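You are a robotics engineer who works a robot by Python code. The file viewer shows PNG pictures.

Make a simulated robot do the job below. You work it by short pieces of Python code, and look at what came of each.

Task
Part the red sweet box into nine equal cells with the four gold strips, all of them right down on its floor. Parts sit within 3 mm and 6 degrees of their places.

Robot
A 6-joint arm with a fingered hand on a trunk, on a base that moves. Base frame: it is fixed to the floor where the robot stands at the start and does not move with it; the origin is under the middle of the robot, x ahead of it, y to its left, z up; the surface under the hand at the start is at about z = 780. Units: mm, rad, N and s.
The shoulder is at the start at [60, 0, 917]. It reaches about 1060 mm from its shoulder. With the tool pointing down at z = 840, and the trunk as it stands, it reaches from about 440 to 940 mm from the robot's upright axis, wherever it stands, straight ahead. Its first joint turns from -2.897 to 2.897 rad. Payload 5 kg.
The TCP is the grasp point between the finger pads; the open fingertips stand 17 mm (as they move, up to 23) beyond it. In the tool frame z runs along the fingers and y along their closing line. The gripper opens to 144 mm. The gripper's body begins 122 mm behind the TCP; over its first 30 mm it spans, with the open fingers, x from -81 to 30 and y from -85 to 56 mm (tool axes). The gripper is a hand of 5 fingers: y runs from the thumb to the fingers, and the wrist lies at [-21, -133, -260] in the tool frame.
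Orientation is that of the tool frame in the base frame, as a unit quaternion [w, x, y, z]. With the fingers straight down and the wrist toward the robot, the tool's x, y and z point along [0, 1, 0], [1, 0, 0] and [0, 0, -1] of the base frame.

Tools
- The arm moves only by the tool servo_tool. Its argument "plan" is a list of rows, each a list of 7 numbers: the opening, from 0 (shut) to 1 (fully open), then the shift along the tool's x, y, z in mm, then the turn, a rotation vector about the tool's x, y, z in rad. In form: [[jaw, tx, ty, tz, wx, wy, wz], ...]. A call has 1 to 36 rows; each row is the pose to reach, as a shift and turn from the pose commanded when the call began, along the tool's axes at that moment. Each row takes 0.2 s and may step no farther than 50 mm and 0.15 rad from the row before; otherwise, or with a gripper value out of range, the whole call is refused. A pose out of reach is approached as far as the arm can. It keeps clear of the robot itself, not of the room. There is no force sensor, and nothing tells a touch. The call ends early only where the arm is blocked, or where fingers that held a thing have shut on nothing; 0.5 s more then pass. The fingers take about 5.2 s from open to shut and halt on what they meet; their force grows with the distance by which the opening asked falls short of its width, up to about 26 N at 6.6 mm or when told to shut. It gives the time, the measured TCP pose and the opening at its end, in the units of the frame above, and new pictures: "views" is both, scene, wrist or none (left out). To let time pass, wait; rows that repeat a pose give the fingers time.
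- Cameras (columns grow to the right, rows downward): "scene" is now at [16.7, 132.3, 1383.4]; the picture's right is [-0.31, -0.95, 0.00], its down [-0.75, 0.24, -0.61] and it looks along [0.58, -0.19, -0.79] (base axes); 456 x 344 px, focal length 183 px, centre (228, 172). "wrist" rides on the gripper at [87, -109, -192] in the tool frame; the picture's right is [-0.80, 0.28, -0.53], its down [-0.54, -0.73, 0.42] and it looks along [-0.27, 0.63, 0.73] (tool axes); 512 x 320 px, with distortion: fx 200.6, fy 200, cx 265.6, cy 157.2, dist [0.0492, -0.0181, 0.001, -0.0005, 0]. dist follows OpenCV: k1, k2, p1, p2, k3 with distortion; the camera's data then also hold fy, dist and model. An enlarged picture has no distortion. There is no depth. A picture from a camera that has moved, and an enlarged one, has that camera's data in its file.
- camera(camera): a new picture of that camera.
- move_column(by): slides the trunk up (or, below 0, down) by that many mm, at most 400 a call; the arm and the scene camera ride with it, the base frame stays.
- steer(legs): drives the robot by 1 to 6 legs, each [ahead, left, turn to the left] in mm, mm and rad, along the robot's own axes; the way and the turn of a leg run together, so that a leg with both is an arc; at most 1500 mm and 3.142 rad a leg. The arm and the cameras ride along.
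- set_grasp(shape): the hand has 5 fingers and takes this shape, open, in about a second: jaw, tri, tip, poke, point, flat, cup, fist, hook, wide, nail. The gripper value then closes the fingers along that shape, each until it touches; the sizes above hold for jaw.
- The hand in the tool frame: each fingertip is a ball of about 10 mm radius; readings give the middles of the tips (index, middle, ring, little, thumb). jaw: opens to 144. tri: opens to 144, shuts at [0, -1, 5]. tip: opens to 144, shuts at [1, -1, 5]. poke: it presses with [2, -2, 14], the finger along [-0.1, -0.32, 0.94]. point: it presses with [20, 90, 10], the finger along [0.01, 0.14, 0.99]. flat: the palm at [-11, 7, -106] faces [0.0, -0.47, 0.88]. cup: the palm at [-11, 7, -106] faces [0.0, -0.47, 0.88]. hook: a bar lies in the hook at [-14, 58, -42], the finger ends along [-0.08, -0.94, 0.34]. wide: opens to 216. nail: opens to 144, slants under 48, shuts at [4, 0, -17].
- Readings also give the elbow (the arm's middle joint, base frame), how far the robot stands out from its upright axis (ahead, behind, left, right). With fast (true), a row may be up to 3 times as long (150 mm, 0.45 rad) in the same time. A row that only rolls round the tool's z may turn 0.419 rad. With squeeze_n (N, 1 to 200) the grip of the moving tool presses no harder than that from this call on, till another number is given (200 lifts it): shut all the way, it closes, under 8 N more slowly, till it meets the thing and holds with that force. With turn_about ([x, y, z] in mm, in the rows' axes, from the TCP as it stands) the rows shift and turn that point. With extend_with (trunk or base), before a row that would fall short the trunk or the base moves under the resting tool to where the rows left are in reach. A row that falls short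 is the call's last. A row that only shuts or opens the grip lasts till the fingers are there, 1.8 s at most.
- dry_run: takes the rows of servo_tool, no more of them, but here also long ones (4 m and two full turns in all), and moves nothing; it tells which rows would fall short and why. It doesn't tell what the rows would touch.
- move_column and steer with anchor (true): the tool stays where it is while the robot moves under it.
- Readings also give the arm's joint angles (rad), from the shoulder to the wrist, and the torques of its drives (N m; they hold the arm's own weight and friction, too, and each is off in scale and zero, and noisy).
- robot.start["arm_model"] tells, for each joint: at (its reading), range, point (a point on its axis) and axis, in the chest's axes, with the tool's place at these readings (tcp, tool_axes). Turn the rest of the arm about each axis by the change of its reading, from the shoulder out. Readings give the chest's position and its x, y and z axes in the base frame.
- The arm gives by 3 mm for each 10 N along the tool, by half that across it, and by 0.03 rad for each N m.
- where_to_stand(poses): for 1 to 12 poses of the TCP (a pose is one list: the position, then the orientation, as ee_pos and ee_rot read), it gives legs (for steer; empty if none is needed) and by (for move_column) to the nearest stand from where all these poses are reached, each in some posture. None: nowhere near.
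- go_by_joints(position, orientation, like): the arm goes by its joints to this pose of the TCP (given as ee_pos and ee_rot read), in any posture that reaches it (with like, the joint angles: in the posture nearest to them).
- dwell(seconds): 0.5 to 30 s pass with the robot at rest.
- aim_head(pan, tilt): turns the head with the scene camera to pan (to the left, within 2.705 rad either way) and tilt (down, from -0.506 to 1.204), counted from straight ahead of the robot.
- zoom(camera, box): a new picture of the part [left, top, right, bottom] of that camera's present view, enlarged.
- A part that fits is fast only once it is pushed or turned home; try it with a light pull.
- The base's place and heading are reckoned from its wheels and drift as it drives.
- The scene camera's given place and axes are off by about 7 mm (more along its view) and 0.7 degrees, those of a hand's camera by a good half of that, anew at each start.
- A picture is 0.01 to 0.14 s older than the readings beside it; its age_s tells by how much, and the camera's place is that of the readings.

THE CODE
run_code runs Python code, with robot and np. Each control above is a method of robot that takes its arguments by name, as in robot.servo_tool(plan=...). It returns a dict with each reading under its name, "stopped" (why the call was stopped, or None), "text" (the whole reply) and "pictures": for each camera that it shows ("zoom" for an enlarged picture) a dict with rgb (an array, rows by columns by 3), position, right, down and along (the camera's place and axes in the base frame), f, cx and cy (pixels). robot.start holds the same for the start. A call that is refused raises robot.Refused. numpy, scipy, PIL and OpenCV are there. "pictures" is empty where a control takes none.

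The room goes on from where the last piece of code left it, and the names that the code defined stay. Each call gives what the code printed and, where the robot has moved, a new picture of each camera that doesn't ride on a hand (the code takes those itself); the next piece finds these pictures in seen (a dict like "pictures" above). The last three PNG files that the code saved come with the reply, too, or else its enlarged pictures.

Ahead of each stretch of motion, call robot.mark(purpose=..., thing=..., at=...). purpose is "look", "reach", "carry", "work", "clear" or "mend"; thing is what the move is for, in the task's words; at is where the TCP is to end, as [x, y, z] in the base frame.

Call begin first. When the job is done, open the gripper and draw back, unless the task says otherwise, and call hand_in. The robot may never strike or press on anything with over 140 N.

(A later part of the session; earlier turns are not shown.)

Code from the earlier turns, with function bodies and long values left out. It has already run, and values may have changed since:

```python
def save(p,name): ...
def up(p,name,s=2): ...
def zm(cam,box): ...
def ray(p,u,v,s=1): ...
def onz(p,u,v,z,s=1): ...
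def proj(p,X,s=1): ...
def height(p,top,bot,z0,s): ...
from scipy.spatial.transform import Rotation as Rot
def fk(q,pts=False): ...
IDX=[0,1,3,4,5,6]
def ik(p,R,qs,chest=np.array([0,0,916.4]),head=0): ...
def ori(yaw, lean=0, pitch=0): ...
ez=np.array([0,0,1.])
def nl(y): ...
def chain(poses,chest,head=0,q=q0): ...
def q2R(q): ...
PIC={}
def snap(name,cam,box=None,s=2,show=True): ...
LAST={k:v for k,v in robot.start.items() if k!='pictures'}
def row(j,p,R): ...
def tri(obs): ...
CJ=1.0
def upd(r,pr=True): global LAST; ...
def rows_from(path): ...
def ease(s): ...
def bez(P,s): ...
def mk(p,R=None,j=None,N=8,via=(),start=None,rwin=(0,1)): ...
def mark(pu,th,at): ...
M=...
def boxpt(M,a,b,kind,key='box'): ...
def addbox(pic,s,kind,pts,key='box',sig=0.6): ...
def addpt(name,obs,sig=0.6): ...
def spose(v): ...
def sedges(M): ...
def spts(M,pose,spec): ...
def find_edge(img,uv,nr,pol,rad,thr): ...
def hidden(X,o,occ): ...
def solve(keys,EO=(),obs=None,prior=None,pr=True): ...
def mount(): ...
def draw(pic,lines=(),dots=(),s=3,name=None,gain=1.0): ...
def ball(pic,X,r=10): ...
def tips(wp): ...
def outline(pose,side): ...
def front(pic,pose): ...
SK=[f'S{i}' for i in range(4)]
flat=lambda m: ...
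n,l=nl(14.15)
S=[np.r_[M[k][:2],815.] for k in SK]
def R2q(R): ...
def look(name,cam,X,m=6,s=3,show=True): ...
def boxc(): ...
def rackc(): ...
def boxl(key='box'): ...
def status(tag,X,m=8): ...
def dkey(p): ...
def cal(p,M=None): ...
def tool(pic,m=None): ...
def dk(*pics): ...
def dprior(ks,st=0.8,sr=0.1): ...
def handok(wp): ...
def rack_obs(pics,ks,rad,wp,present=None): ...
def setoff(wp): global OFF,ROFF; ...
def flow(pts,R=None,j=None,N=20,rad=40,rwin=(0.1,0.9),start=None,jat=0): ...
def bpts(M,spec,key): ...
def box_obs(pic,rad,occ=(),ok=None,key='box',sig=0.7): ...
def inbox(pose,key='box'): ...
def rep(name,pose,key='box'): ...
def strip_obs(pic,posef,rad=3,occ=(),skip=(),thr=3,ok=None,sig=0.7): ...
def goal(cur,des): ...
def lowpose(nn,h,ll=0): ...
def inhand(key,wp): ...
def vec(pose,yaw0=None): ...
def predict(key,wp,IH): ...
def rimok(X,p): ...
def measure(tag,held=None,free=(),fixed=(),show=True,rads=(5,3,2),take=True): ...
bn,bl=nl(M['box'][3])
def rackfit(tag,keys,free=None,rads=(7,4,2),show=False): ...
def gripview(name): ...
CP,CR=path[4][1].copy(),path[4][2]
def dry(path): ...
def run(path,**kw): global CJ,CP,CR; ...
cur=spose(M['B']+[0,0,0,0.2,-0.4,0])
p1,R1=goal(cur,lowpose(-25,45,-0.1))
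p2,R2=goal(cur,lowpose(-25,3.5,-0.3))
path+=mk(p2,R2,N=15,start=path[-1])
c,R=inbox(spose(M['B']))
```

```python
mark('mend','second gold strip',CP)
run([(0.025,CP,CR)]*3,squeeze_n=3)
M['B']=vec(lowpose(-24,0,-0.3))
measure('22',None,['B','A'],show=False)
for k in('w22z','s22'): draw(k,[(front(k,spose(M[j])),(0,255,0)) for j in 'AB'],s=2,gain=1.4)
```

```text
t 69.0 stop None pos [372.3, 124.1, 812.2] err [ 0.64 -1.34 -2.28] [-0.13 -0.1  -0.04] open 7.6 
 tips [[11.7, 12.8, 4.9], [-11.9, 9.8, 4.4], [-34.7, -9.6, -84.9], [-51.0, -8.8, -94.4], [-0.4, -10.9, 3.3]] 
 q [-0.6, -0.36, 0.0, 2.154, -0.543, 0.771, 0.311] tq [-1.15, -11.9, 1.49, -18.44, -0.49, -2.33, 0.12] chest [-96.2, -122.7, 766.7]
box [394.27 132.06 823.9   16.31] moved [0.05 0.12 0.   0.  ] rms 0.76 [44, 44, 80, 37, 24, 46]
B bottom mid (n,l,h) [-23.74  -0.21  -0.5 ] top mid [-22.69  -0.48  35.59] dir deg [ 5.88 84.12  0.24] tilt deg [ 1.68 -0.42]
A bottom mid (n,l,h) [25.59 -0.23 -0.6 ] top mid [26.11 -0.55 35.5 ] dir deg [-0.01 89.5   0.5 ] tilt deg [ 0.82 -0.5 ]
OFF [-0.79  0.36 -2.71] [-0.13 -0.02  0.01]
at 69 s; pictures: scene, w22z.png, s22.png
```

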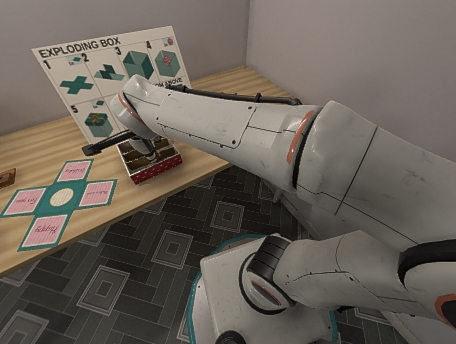

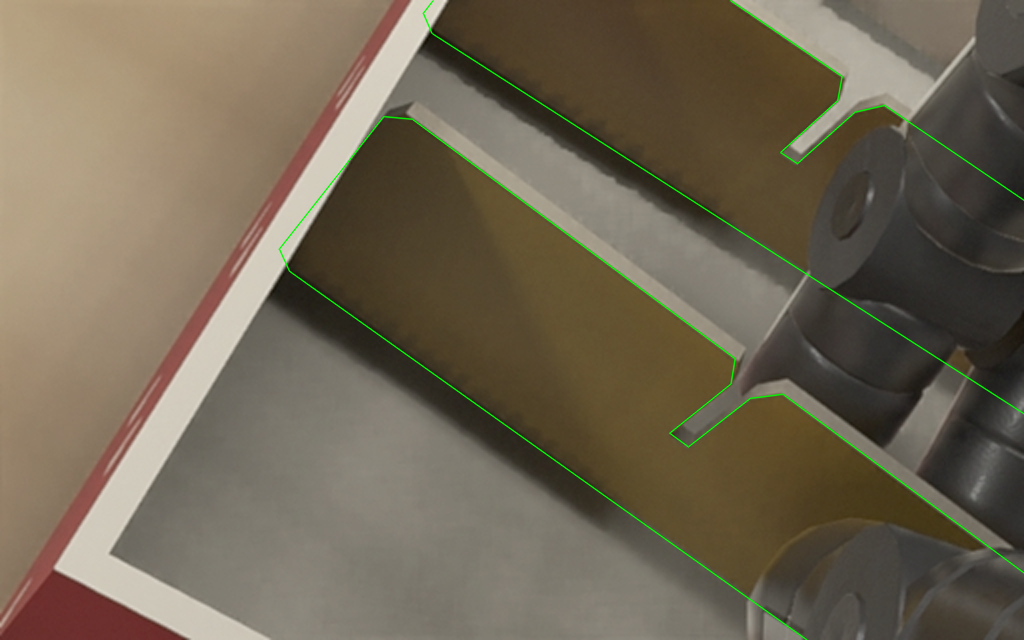

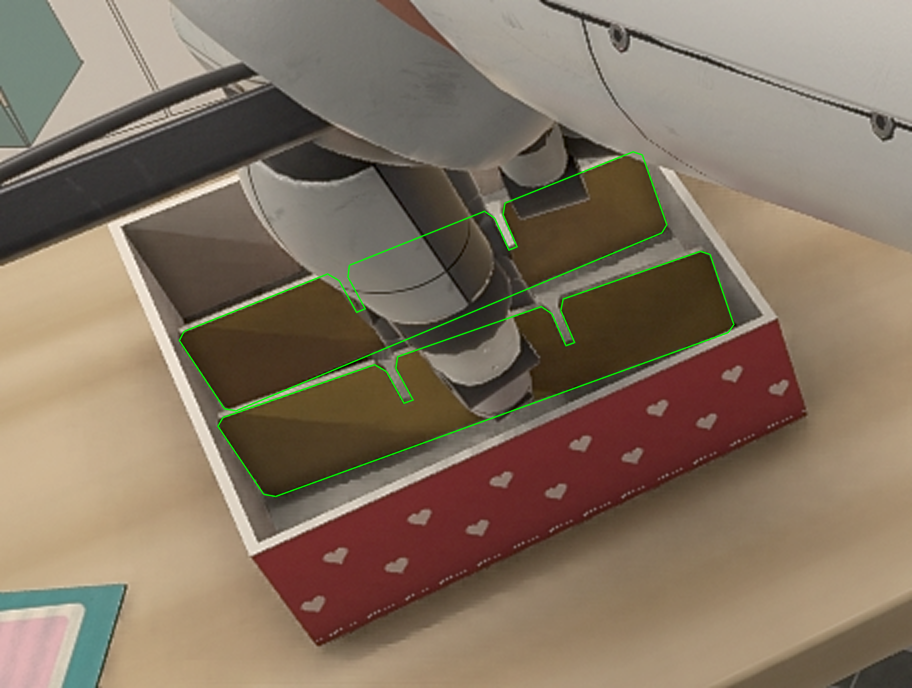

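```python
c=M['B'][:3].copy();D=Rot.from_euler('z',5.8,degrees=True).as_matrix()
path=mk(c+D@(CP-c)-1.2*bn+0.3*ez,D@CR,N=8);print(dry(path));run(path)
M['B']=vec(lowpose(-24.3,0,-0.3))
measure('23',None,['B','A'],show=False)
for k in('w23z','s23'): draw(k,[(front(k,spose(M[j])),(0,255,0)) for j in 'AB'],s=2,gain=1.4)
```

```text
every row is in reach
t 70.9 stop None pos [371.7, 124.0, 813.1] err [ 1.21 -1.06 -1.68] [-0.06 -0.29  0.25] open 7.6 
 tips [[11.7, 12.8, 4.9], [-11.9, 9.8, 4.4], [-34.4, -9.3, -85.6], [-52.0, -10.3, -94.4], [-0.4, -10.9, 3.3]] 
 q [-0.557, -0.368, 0.0, 2.159, -0.391, 0.733, 0.105] tq [-1.84, -12.12, 1.31, -18.93, -0.26, -2.37, -0.02] chest [-96.2, -122.7, 766.7]
box [394.75 132.03 823.9   16.29] moved [ 0.48 -0.02  0.   -0.01] rms 0.62 [44, 44, 79, 35, 22, 57]
B bottom mid (n,l,h) [-24.02   0.09  -0.12] top mid [-24.09  -0.03  35.99] dir deg [ 0.58 89.38  0.2 ] tilt deg [-0.12 -0.2 ]
A bottom mid (n,l,h) [25.41 -0.28 -0.37] top mid [26.03 -0.42 35.73] dir deg [ 0.24 89.67  0.23] tilt deg [ 0.99 -0.23]
OFF [-0.41  0.65 -2.4 ] [-0.11 -0.27  0.37]
at 71 s; pictures: scene, w23z.png, s23.png
```

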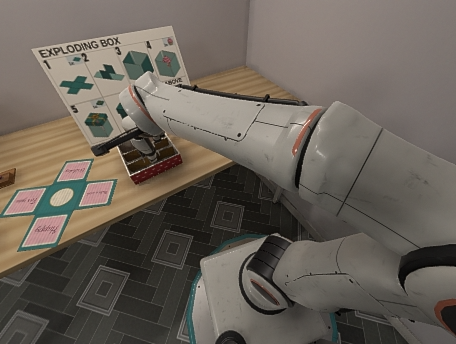

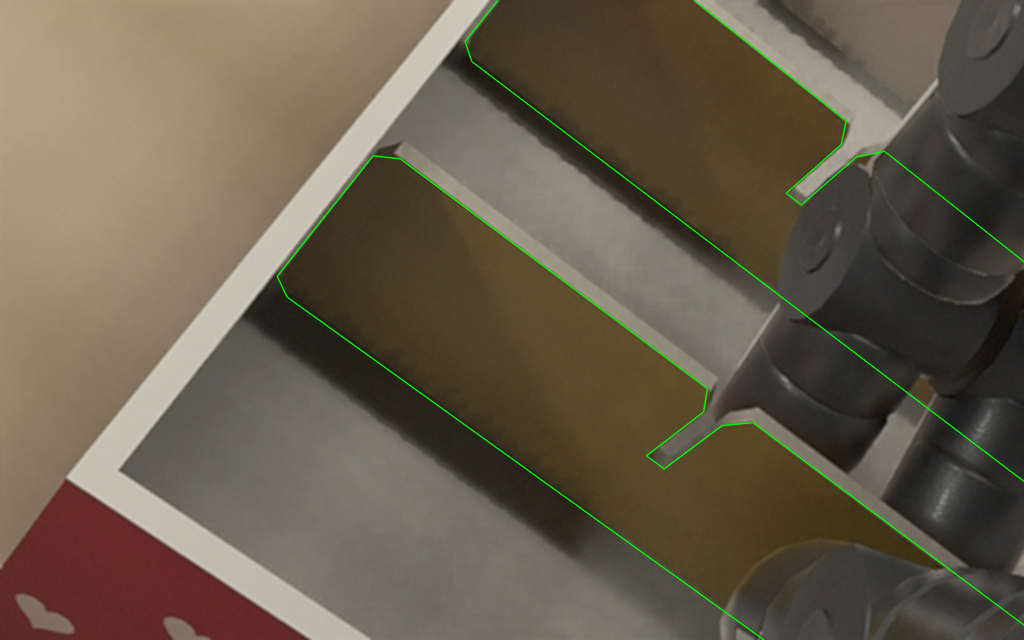

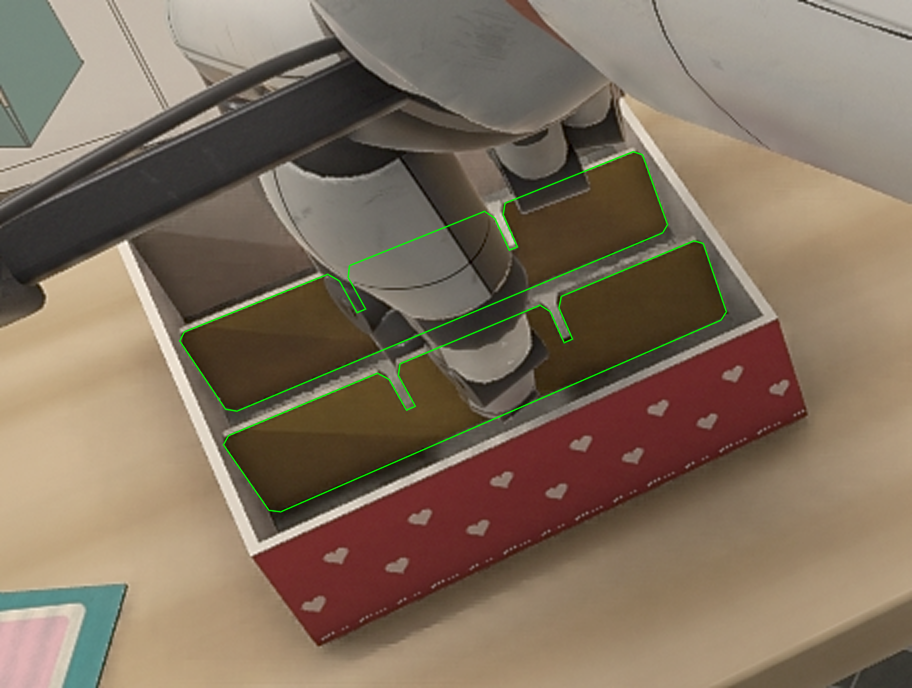

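```python
mark('clear','second gold strip',CP+60*ez)
run([(0.05,CP,CR),(0.095,CP,CR)])
measure('24',None,['B','A'],show=False)
for k in('w24z','s24'): draw(k,[(front(k,spose(M[j])),(0,255,0)) for j in 'AB'],s=2,gain=1.4)
```

```text
t 72.0 stop None pos [371.7, 124.0, 813.2] err [ 1.21 -1.06 -1.58] [-0.06 -0.29  0.25] open 13.1 
 tips [[12.4, 17.1, 5.8], [-12.2, 17.4, 6.1], [-34.8, -9.9, -79.0], [-52.7, -11.3, -89.1], [-0.4, -17.6, 4.2]] 
 q [-0.557, -0.368, 0.0, 2.159, -0.391, 0.733, 0.105] tq [-1.32, -12.2, 1.45, -18.8, -0.22, -2.33, -0.04] chest [-96.2, -122.7, 766.7]
box [394.81 132.01 823.9   16.29] moved [ 0.06 -0.02  0.   -0.  ] rms 0.65 [49, 48, 75, 33, 21, 56]
B bottom mid (n,l,h) [-24.02   0.1   -0.15] top mid [-23.74   0.    35.95] dir deg [ 0.54 89.44  0.15] tilt deg [ 0.45 -0.16]
A bottom mid (n,l,h) [25.4  -0.32 -0.47] top mid [26.07 -0.42 35.63] dir deg [ 0.38 89.59  0.16] tilt deg [ 1.07 -0.17]
OFF [-0.27  0.6  -2.51] [-0.12 -0.27  0.36]
at 72 s; pictures: scene, w24z.png, s24.png
```

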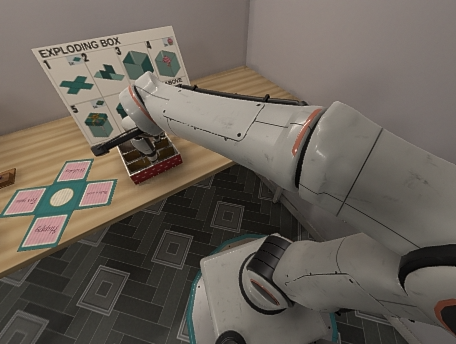

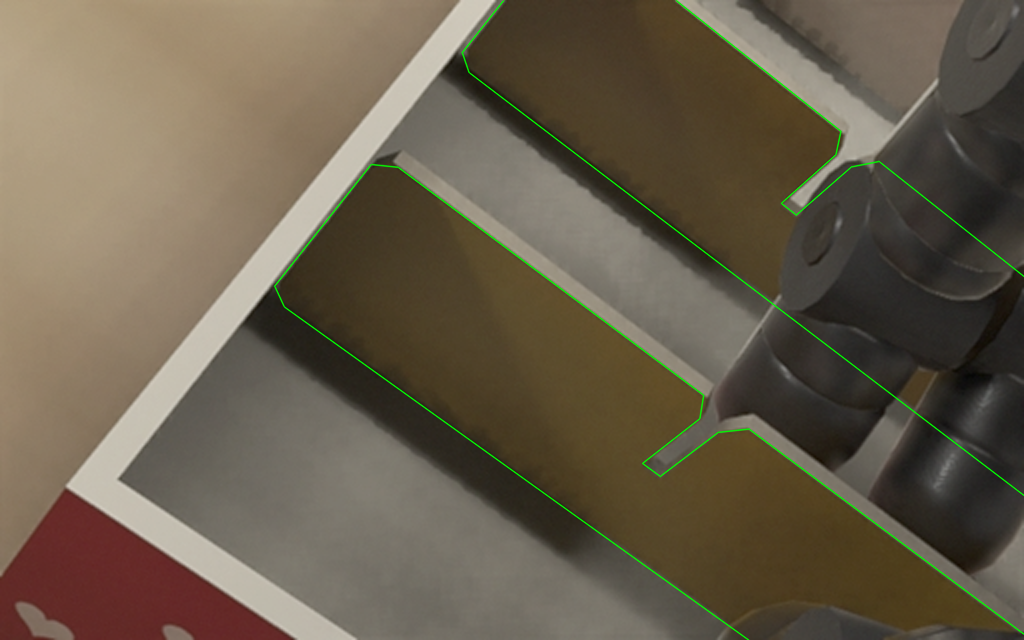

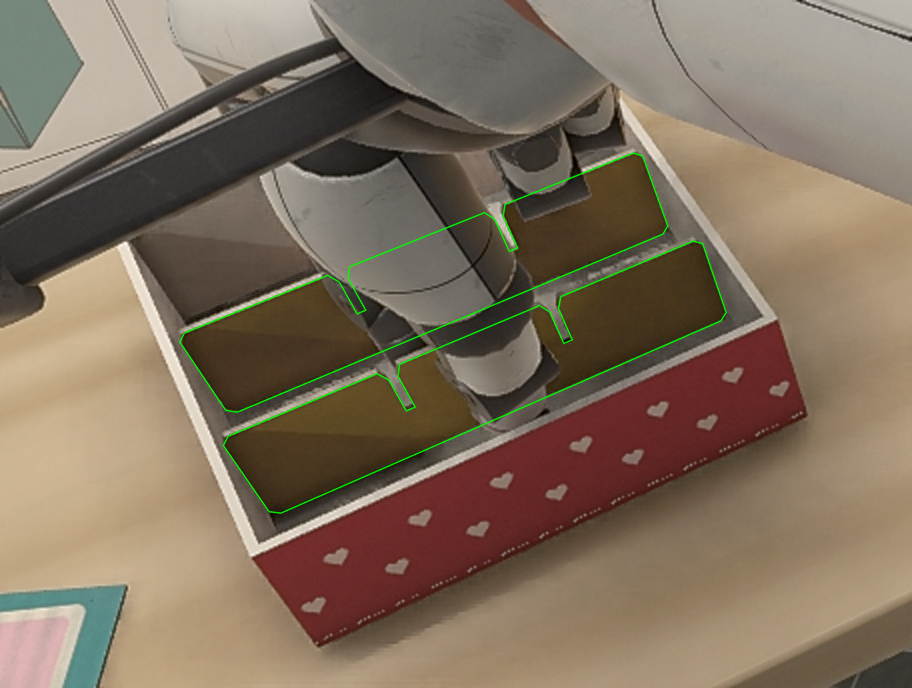

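```python
n,l=nl(14.2);PITCH=-4.5
def g1pose(key,a=25):
    R=ori(14.2,-a,PITCH);mid=np.r_[M[key][:2],809.5]-52*l
    return mid-R@np.array([0,-1.0,5.5]),R
G,RG1=g1pose('S1');OFFR=np.array([-0.7,-0.8,-1.2])
tgt=G+30*ez+1*n-OFFR
mark('reach','third gold strip',G)
path=flow([CP+74*ez,np.r_[(G-95*n+70*l)[:2],890],np.r_[tgt[:2],882],tgt],RG1,0.07,N=22,rad=[40,90,30],rwin=(0.3,0.9),jat=0.4)
print(dry(path));run(path)
status('25',np.r_[outline(spose(M['S1']),1),outline(spose(M['S0']),1),[CP+20*ez]],10)
rackfit('25',SK[:2],show=True)
snap('s25wall','scene',[300,215,456,343],s=2);
```

```text
every row is in reach
t 77.4 stop None pos [628.0, -237.3, 845.2] err [-0.28 -0.5  -0.54] [ 0.06 -0.1   0.15] open 12.0 
 tips [[12.4, 14.8, 4.6], [-12.2, 15.3, 6.8], [-36.2, -9.0, -78.9], [-52.5, -11.1, -86.9], [0.0, -16.2, 3.3]] 
 q [0.466, 0.475, 0.0, 1.192, 0.398, 1.421, -1.143] tq [-1.84, -31.28, 1.51, -17.14, 2.67, 0.19, -0.01] chest [-95.3, -123.4, 767.8]
cam-tool err [-0.73  0.07  1.1 ] [-0.15  0.04  0.26]
S0 [ 577.69 -194.13  803.33   14.15    0.33   -0.09] [-0.02 -0.14  0.   -0.07 -0.38  0.01]
S1 [ 612.87 -184.97  803.26   14.18   -0.23   -0.08] [ 0.13  0.33  0.03 -0.06 -1.23  0.01]
OFF [-0.92 -0.42  0.22] [-0.14  0.02  0.25]
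at 77 s; pictures: scene, s25.png, w25.png, s25wall.png
```

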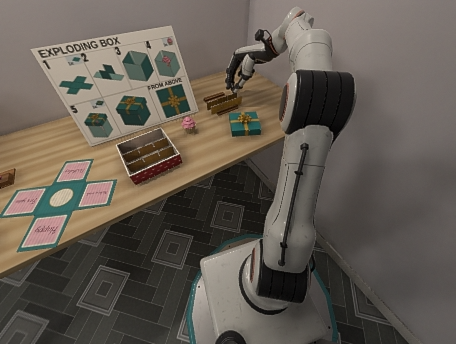

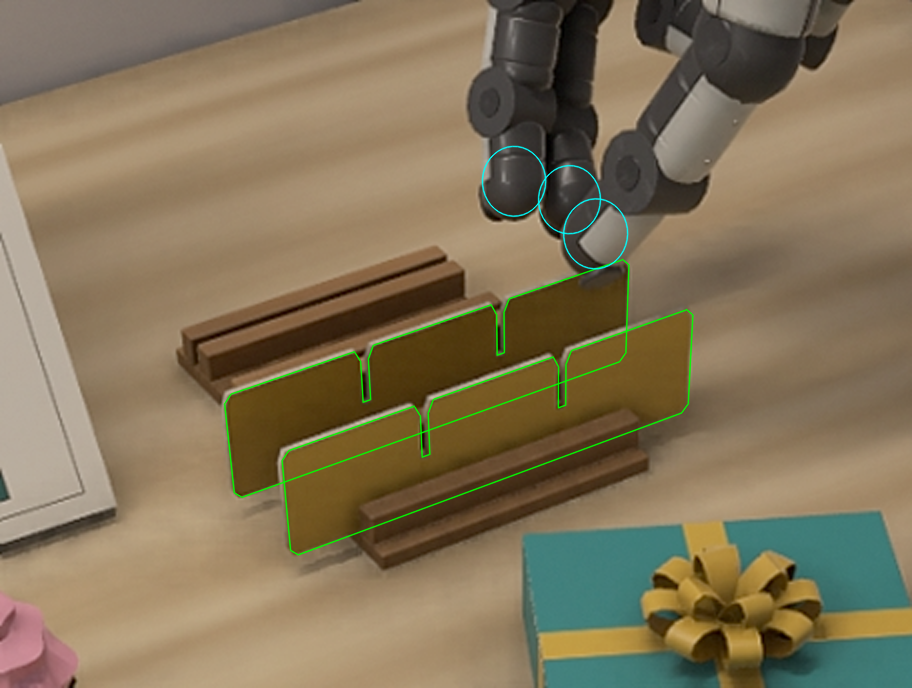

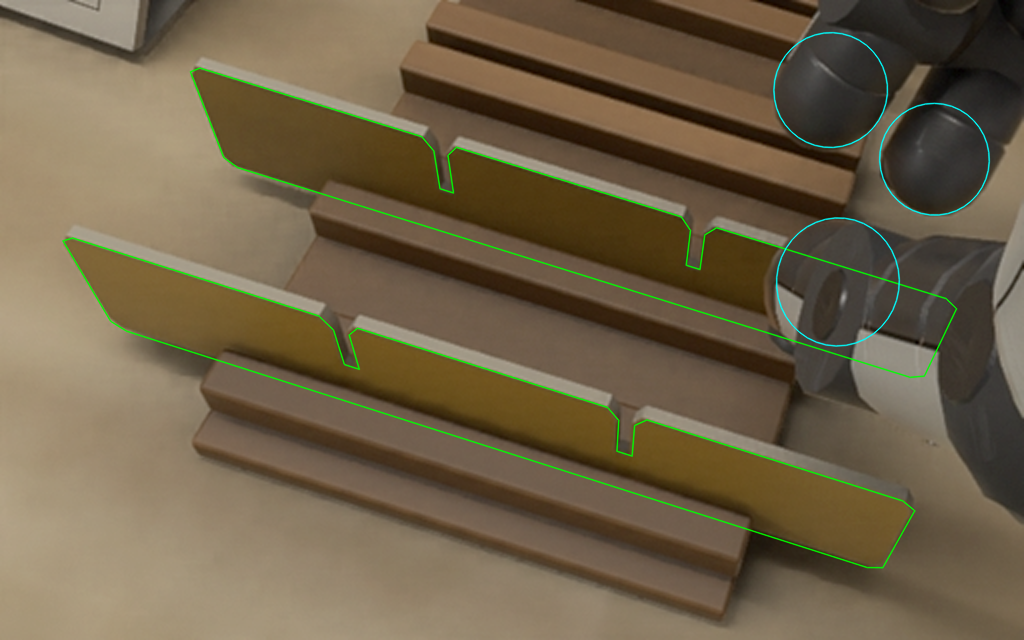

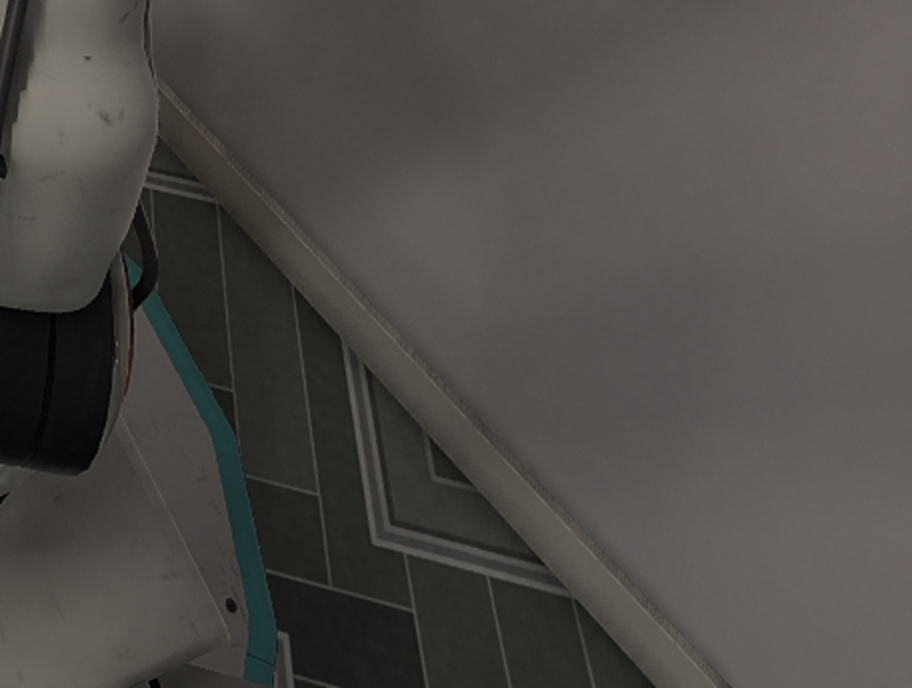

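```python
for q in [(160,138),(420,426),(657,686)]:
    X=onz(cal(PIC['s25wall']),*q,0,2)-S[0];print('wall foot',X@n,X@l)
look('s25box','scene',boxc(),3,show=False)
G,RG1=g1pose('S1')
tgt=G-OFF+0.3*n;Rt=RG1@ROFF.T
path=mk(tgt,Rt,N=7,via=[tgt+24*ez+0.7*n]);path+=[(0,tgt,Rt)]*3
run(path,squeeze_n=10)
status('26',np.r_[outline(spose(M['S1']),1),outline(spose(M['S0']),1),[CP+20*ez]],10)
SLOT={k:M[k].copy() for k in SK}
rackfit('26',SK[:2],show=True)
```

```text
wall foot -569.5917235677202 -325.69198352945574
wall foot -917.5706515520566 -325.57489015017353
wall foot -1153.7969865599214 -327.26133688219306
t 81.0 stop None pos [627.9, -237.5, 812.6] err [-0.06 -0.47 -1.72] [0.15 0.12 0.03] open 0.0 
 tips [[11.8, 8.4, 5.7], [-12.7, 8.5, 5.0], [-35.1, -8.7, -89.9], [-52.7, -8.7, -97.5], [0.0, -9.7, 3.1]] 
 q [0.466, 0.483, 0.0, 1.258, 0.442, 1.367, -1.19] tq [-1.77, -31.51, 1.88, -17.9, 2.87, 0.5, -0.07] chest [-95.3, -123.4, 767.8]
cam-tool err [ 0.31 -0.12 -0.78] [0.02 0.08 0.08]
S0 [ 577.38 -194.32  803.07   14.17   -5.92   -0.05] [-0.31 -0.19 -0.26  0.01 -6.25  0.04]
S1 [ 614.45 -185.    803.61   13.55    1.78   -0.02] [ 1.58 -0.03  0.35 -0.63  2.01  0.06]
OFF [-0.38  0.24 -1.41] [0.05 0.08 0.05]
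at 81 s; pictures: scene, s26.png, w26.png
```

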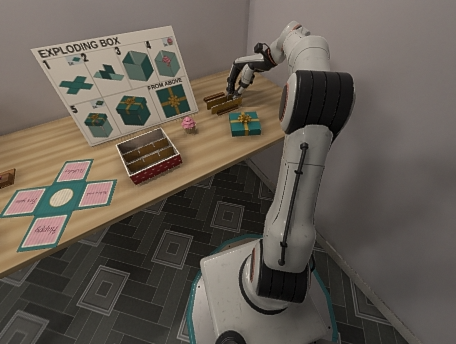

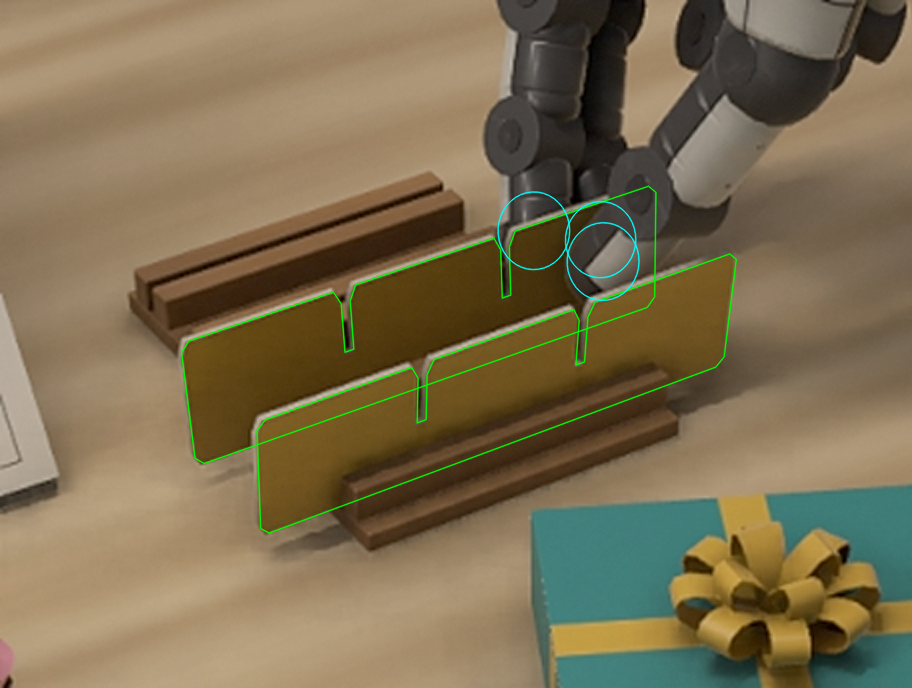

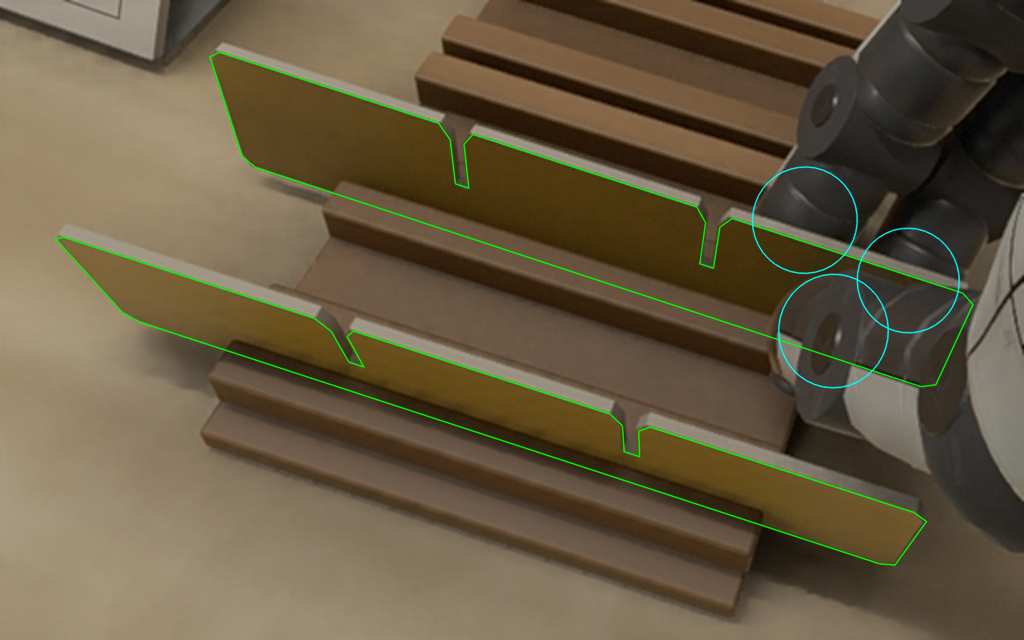

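```python
def cartwheel(slot,dn=-0.8,N=26,hend=2.0):
    c0=np.r_[slot[:2],785.2]+74.5*l;out=[]
    for i in range(1,N+1):
        s=i/N;ph=90*ease(np.clip((s-0.06)/0.94,0,1));lc=-58.5*ease(np.clip(s/0.55,0,1))
        h=2.0*min(1,s/0.08)-2.2*np.sin(2*np.radians(ph))+(hend-2)*s
        D=Rot.from_rotvec(-np.radians(ph)*n).as_matrix()
        out.append((0,c0+lc*l+h*ez+dn*n*ease(min(1,2*s))+D@(CP+OFF-c0)-OFF,D@CR))
    return out
IH=inhand('S1','w26');print(IH[0])
path=cartwheel(SLOT['S1'])
e=path[-1];print((e[1]-S[0])@n,(e[1]-S[0])@l,e[1][2],np.degrees(Rot.from_matrix(ori(14.2,65,PITCH).T@e[2]).as_rotvec()));t=dry(path);print(t)
assert t.startswith('every') and e[1][2]>900
mark('work','third gold strip',e[1]);run(path)
def held_pose(wp):
    p,R=tool(wp);return p+R@IH[0],R@IH[1]
snap('w27a','wrist',show=False);P=held_pose('w27a')
status('27',np.r_[outline(P,1),outline(spose(M['S0']),1),[CP+20*ez]],10)
for pic in('s27','w27'): draw(pic,[(front(pic,P),(0,255,0))],s=2,gain=1.3)
```

```text
[44.46 -2.21 30.98]
37.793105387925834 43.64071532100244 916.9555106083341 [ 0.14 -0.02 -0.25]
every row is in reach
t 87.4 stop None pos [602.7, -142.5, 914.8] err [-0.55  0.14 -2.16] [ 0.18 -0.06  0.22] open 0.0 
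 tips [[13.1, 9.3, 5.0], [-12.7, 8.5, 5.0], [-34.5, -6.7, -93.1], [-53.7, -7.5, -100.2], [0.0, -9.7, 3.1]] 
 q [-0.335, 0.054, 0.0, 1.801, -1.651, 0.993, 0.133] tq [-1.13, -22.3, 1.66, -18.78, -2.08, -0.49, 0.14] chest [-95.7, -123.4, 766.6]
cam-tool err [-1.82 -0.52 -2.66] [ 0.11 -0.11  0.46]
at 87 s; pictures: scene, s27.png, w27.png
```

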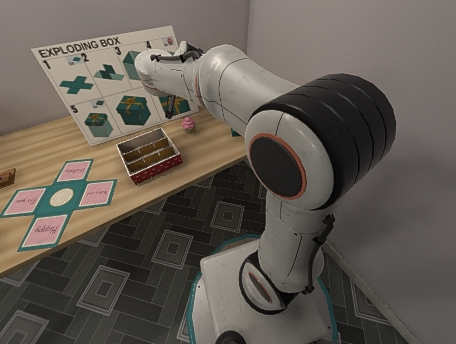

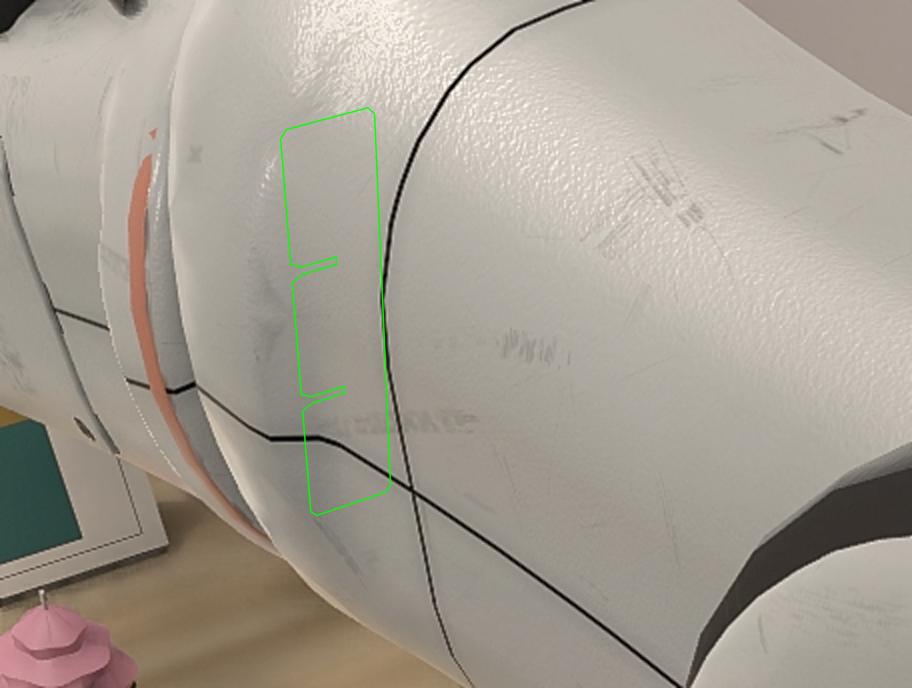

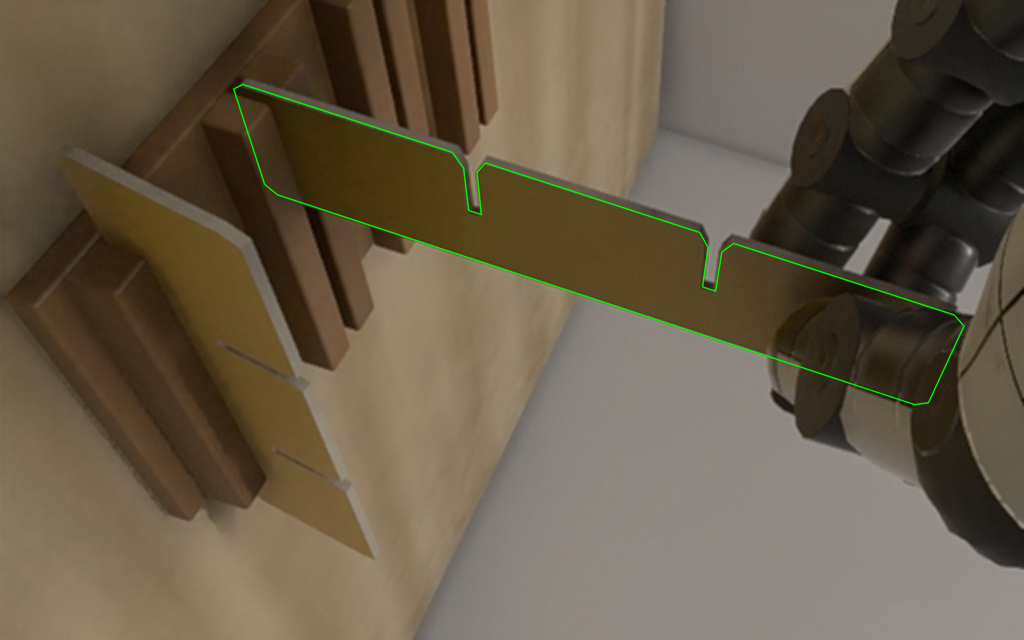

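```python
foot=P[0]+74.5*P[1][:,0];print((foot-S[1])@n,(foot-S[1])@l,foot[2],np.degrees(P[1][:,0]@n),np.degrees(P[1][:,0]@l))
look('w27f','wrist',[foot+20*l,foot-20*l,foot+20*ez],14,show=False);draw('w27f',s=2,gain=1.7)
```

```text
1.3144709534522339 34.151024147185225 786.4073877447034 1.0060019212218902 -0.1440825881941181
at 87 s; pictures: w27f.png
```

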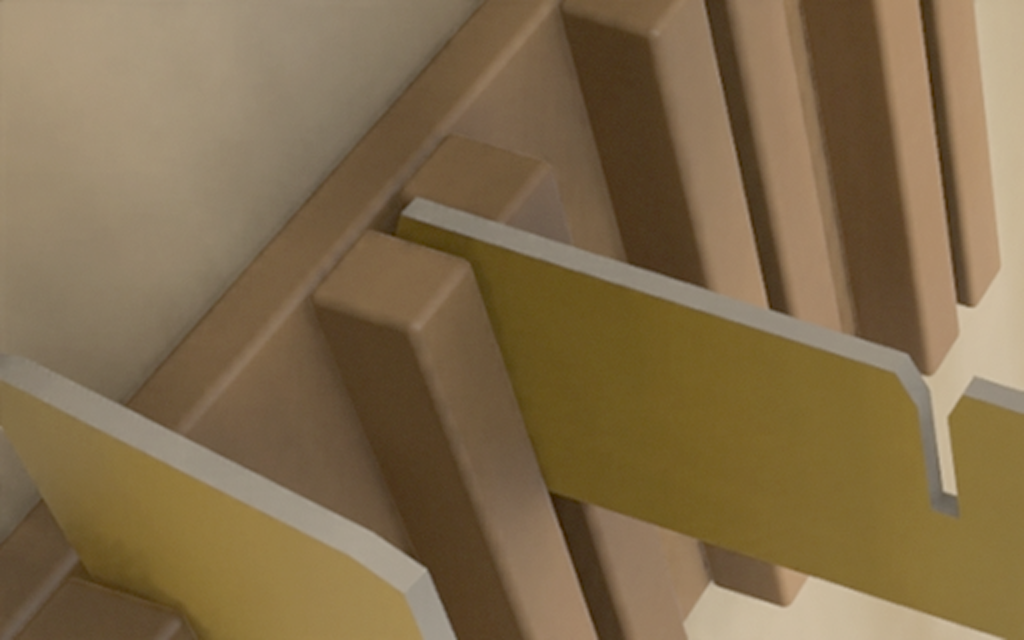

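```python
mark('clear','third gold strip',CP-1*ez)
p=CP-1.0*ez-0.5*l
run([(0,p,CR),(0,p,CR),(0.33,p,CR)])
look('w28','wrist',np.r_[outline(P,1),outline(spose(M['S0']),1),[CP+20*ez]],10,show=False)
draw('w28',[(front('w28',P),(0,255,0))],s=3,gain=1.3)
```

```text
t 89.5 stop None pos [600.7, -143.9, 915.2] err [-2.68 -0.77 -0.76] [0.24 0.02 0.19] open 49.0 
 tips [[13.1, 33.9, 5.1], [-12.3, 33.9, 4.9], [-34.7, -10.2, -78.9], [-52.4, -11.3, -88.3], [-0.7, -36.2, 4.5]] 
 q [-0.333, 0.052, 0.0, 1.805, -1.651, 0.991, 0.134] tq [-0.8, -22.53, 1.22, -18.59, -2.18, -0.53, 0.29] chest [-95.7, -123.4, 766.6]
at 90 s; pictures: scene, w28.png
```

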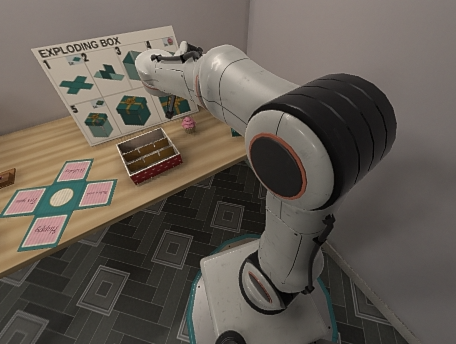

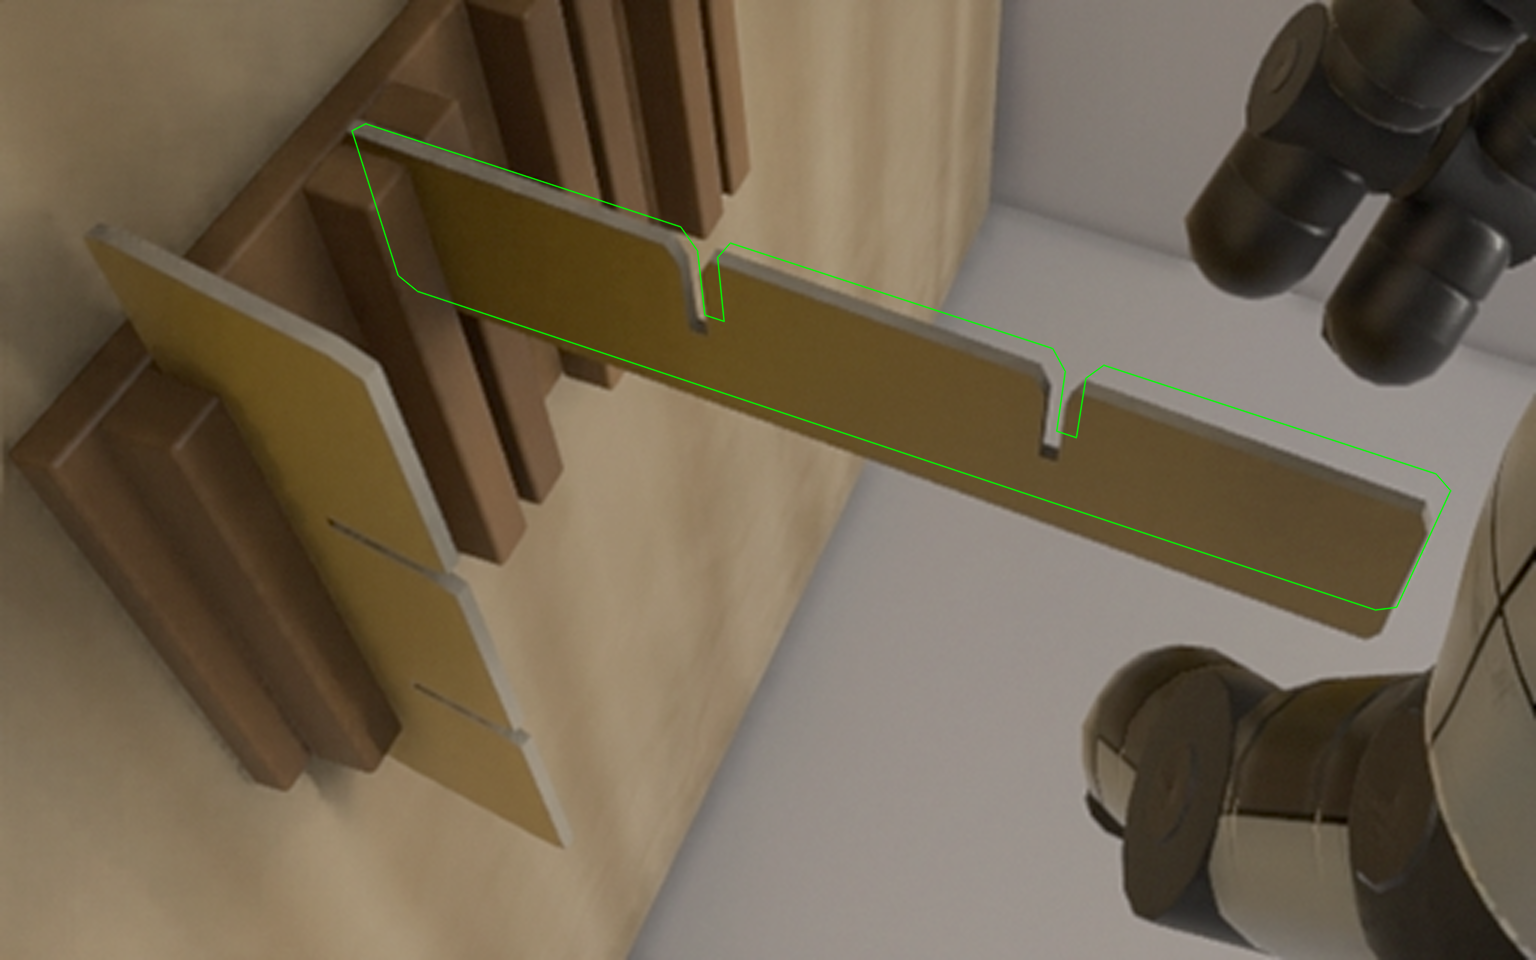

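```python
def upose(v):
    # standing strip: centre, then small turns about n, l, z (deg)
    B=np.stack([-ez,-n,l],1);return v[:3],Rot.from_rotvec(np.radians(v[3]*n+v[4]*l+v[5]*ez)).as_matrix()@B
assert np.linalg.det(upose(np.zeros(6))[1])>0.99 and np.allclose(upose(np.zeros(6))[1],P[1],atol=0.1)
def footprior(slot):
    def f(m):
        c,R=upose(m['U']);ft=c+74.5*R[:,0]
        return np.r_[(ft[:2]-slot[:2])@n[:2]/1.0,(ft[2]-785.2)/0.5,m['U'][3]/0.3,m['U'][5]/2]
    return f
M['U']=np.r_[P[0]-1.2*ez-1*n,0,-2,0];ks=dk('w28')
for rad in(10,6,2):
    E=[strip_obs('w28',lambda M:upose(M['U']),rad,ok=lambda X,p:X[2]>799)]+rack_obs(['w28'],['S0'],rad,'w28')
    solve(['U']+ks,E,[],lambda m:np.r_[footprior(SLOT['S1'])(m),dprior(ks)(m)],pr=rad==2)
def g2pose(c=75):
    C,Q=upose(M['U']);D=Rot.from_rotvec(np.radians(M['U'][4])*l).as_matrix();R=D@ori(14.2,-c,PITCH)
    return C-8.5*Q[:,2]-R@np.array([-0.2,-0.8,5.5]),R
G,RG2=g2pose();OFFR=np.array([-0.7,0,0.])
def swing(G,RG2,j,N=32):
    top=CP+14*ez-12*l;path=[]
    rv=Rot.from_matrix(CR.T@RG2).as_rotvec()
    for i in range(1,N+1):
        s=ease(i/N);path.append((CJ if i<N-6 else j,bez([CP,top,top-10*l,G+55*ez-8*l,G],s),CR@Rot.from_rotvec(rv*s).as_matrix()))
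    return path
path=swing(G-OFFR+3*ez-2*l,RG2,0.14)
q=np.array(LAST['joint angles']);ch=np.array(LAST['chest position'])
for j,p,R in path[3::4]:
    q,e=ik(p,R,q,ch);W=fk(q,True)[2]+ch-S[0];O=(outline(upose(M['U']),1)-p)@R
    print(q[IDX],round(e,1),'wrist l',(W[5]@l).round(),'strip in tool: min z',O[:,2].min().round(),'y',O[:,1].min().round(),O[:,1].max().round())
t=dry(path);print(t);assert t.startswith('every')
mark('reach','third gold strip',G);run(path)
status('29',np.r_[outline(upose(M['U']),1),outline(spose(M['S0']),1)],10)
for pic in('s29','w29'): draw(pic,[(front(pic,upose(M['U'])),(0,255,0))]+[(ball(pic,X),(0,255,255)) for X in tips('w29')[[0,1,4]]],s=2,gain=1.3)
```

```text
rms 1.02 med 0.13 169
U [ 602.88 -153.34  860.56    0.17   -2.27    0.02] +- [0.63 0.87 0.45 0.29 0.3  0.16]
d_wrist_89.5 [ 1.53  0.54  0.83 -0.04  0.19 -0.13] +- [0.66 0.81 0.45 0.1  0.26 0.09]
[-0.31  0.04  1.76 -1.5   0.94  0.07] 0.0 wrist l 245.0 strip in tool: min z -16.0 y -8.0 -5.0
[-0.2   0.03  1.65 -1.04  0.85 -0.17] 0.0 wrist l 195.0 strip in tool: min z -18.0 y -10.0 -5.0
[ 0.    0.07  1.48 -0.38  0.92 -0.6 ] 0.0 wrist l 100.0 strip in tool: min z -17.0 y -13.0 -5.0
[ 0.24  0.2   1.31  0.13  1.2  -0.92] 0.0 wrist l -23.0 strip in tool: min z -13.0 y -14.0 -5.0
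[ 0.41  0.38  1.23  0.44  1.49 -1.06] 0.0 wrist l -135.0 strip in tool: min z -20.0 y -13.0 -4.0
[ 0.49  0.52  1.24  0.65  1.69 -1.12] 0.0 wrist l -201.0 strip in tool: min z -24.0 y -10.0 -2.0
[ 0.52  0.62  1.29  0.78  1.81 -1.17] 0.0 wrist l -225.0 strip in tool: min z -22.0 y -7.0 -1.0
[ 0.53  0.65  1.31  0.82  1.85 -1.18] 0.0 wrist l -229.0 strip in tool: min z -20.0 y -6.0 -1.0
every row is in reach
t 97.0 stop None pos [607.7, -169.3, 863.5] err [-0.05 -0.71 -1.68] [-0.12 -0.14 -0.31] open 20.4 
 tips [[12.0, 19.9, 5.4], [-11.7, 20.4, 4.8], [-34.7, -10.2, -78.9], [-52.0, -11.9, -87.6], [0.2, -20.6, 3.9]] 
 q [0.531, 0.651, 0.0, 1.316, 0.819, 1.855, -1.196] tq [-1.34, -33.02, 1.54, -15.26, 3.68, 2.43, -0.13] chest [-95.9, -124.6, 767.1]
cam-tool err [-1.43 -0.85 -1.37] [-0.19 -0.16 -0.08]
at 97 s; pictures: scene, s29.png, w29.png
```

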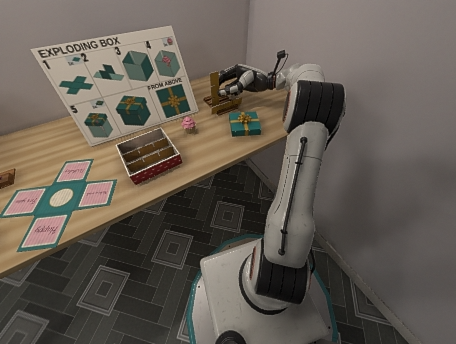

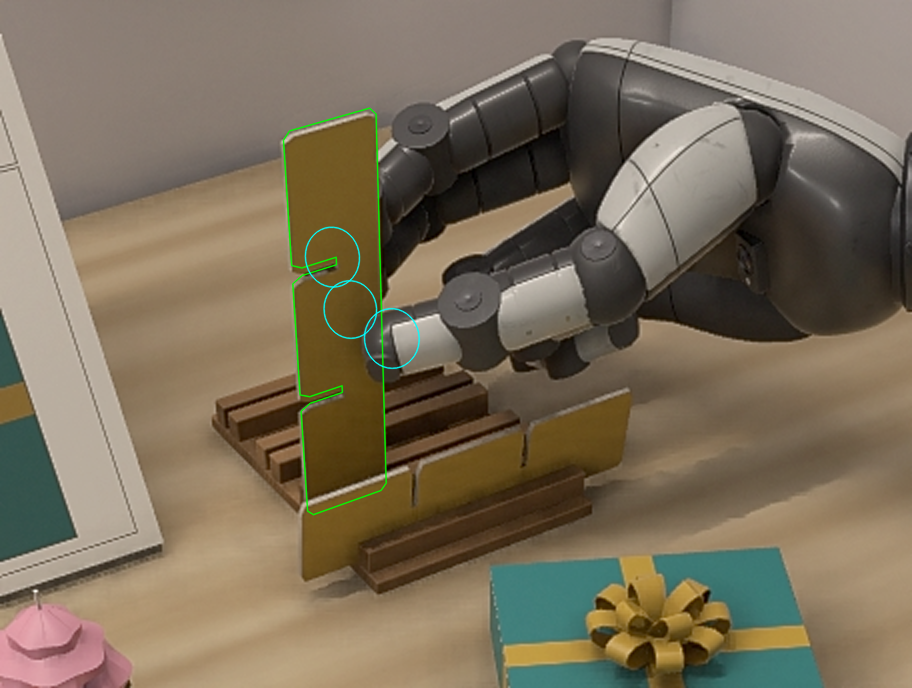

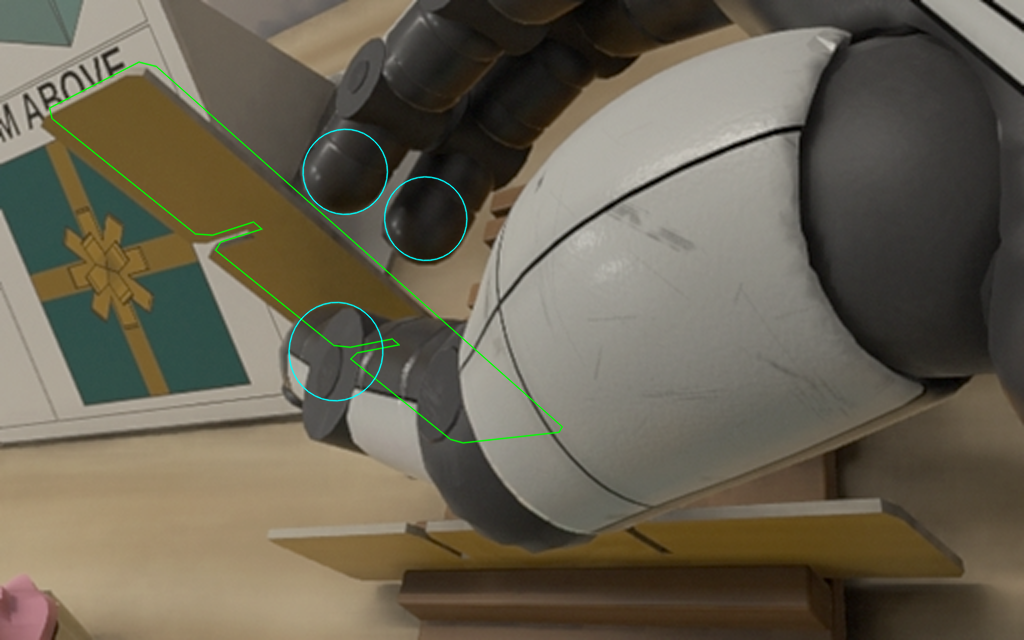

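```python
def ufit(tag,slot,others=(),rads=(8,4,2)):
    w,s='w'+tag,'s'+tag;ks=dk(w,s);ok=handok(w)
    for rad in rads:
        E=[strip_obs(k,lambda M:upose(M['U']),rad,[spose(M[j]) for j in others],ok=lambda X,p:X[2]>799 and ok(X,p)) for k in(w,s)]
        solve(['U']+ks,E,[],lambda m:np.r_[footprior(slot)(m),dprior(ks)(m)],pr=rad==2)
    setoff(w);p,R=tool(w);C,Q=upose(M['U']);return R.T@(C-p),R.T@Q
ufit('29',SLOT['S1'],['S0'])
G,RG2=g2pose();tgt=G-OFF;print('step',CR.T@(tgt-CP))
path=mk(tgt,RG2@ROFF.T,0.09,N=4);path+=[(0,tgt,path[-1][2])]*3
run(path,squeeze_n=10)
status('30',np.r_[outline(upose(M['U']),1)],10)
IH=ufit('30',SLOT['S1'],['S0']);print(IH)
for pic in('s30','w30'): draw(pic,[(front(pic,upose(M['U'])),(0,255,0))]+[(ball(pic,X),(0,255,255)) for X in tips('w30')[[0,1,4]]],s=2,gain=1.3)
```

```text
rms 0.94 med 0.39 151
U [ 600.55 -151.52  859.91   -0.02   -3.04    0.5 ] +- [0.8  1.   0.52 0.14 0.18 0.31]
d_scene_97.0 [ 0.48  0.17 -0.37  0.03 -0.01  0.07] +- [0.93 0.77 0.78 0.09 0.07 0.09]
d_wrist_97.0 [-0.74 -0.2  -0.4   0.01  0.04 -0.01] +- [0.85 0.78 0.54 0.1  0.11 0.1 ]
OFF [-2.17 -1.06 -1.76] [-0.19 -0.15 -0.04]
step [-0.49 -0.57  5.28]
t 99.7 stop None pos [606.6, -164.7, 862.3] err [ 0.16 -0.94 -1.03] [-0.3  -0.15 -0.06] open 0.0 
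 tips [[11.7, 9.4, 4.6], [-11.8, 9.0, 5.8], [-35.3, -8.7, -91.1], [-52.1, -9.2, -97.8], [0.3, -9.8, 3.9]] 
 q [0.527, 0.644, 0.0, 1.34, 0.834, 1.85, -1.213] tq [-0.81, -32.38, 1.55, -15.52, 3.56, 2.59, -0.17] chest [-95.9, -124.6, 767.1]
cam-tool err [-1.13 -1.33 -1.31] [-0.39  0.   -0.05]
rms 1.0 med 0.29 144
U [ 601.93 -153.27  859.83    0.49   -2.21    0.75] +- [0.68 0.85 0.45 0.14 0.17 0.25]
d_scene_99.7 [ 0.34 -0.1  -0.39 -0.02 -0.01 -0.01] +- [0.84 0.73 0.79 0.09 0.06 0.08]
d_wrist_99.7 [-0.38  0.1  -0.11 -0.    0.04  0.  ] +- [0.7  0.73 0.46 0.1  0.11 0.1 ]
OFF [-1.5  -1.23 -1.42] [-0.38  0.01 -0.02]
(array([ 1.1 , -1.15, 12.18]), array([[-0.96,  0.01,  0.26],
       [-0.04, -1.  , -0.09],
       [ 0.26, -0.1 ,  0.96]]))
at 100 s; pictures: scene, s30.png, w30.png
```

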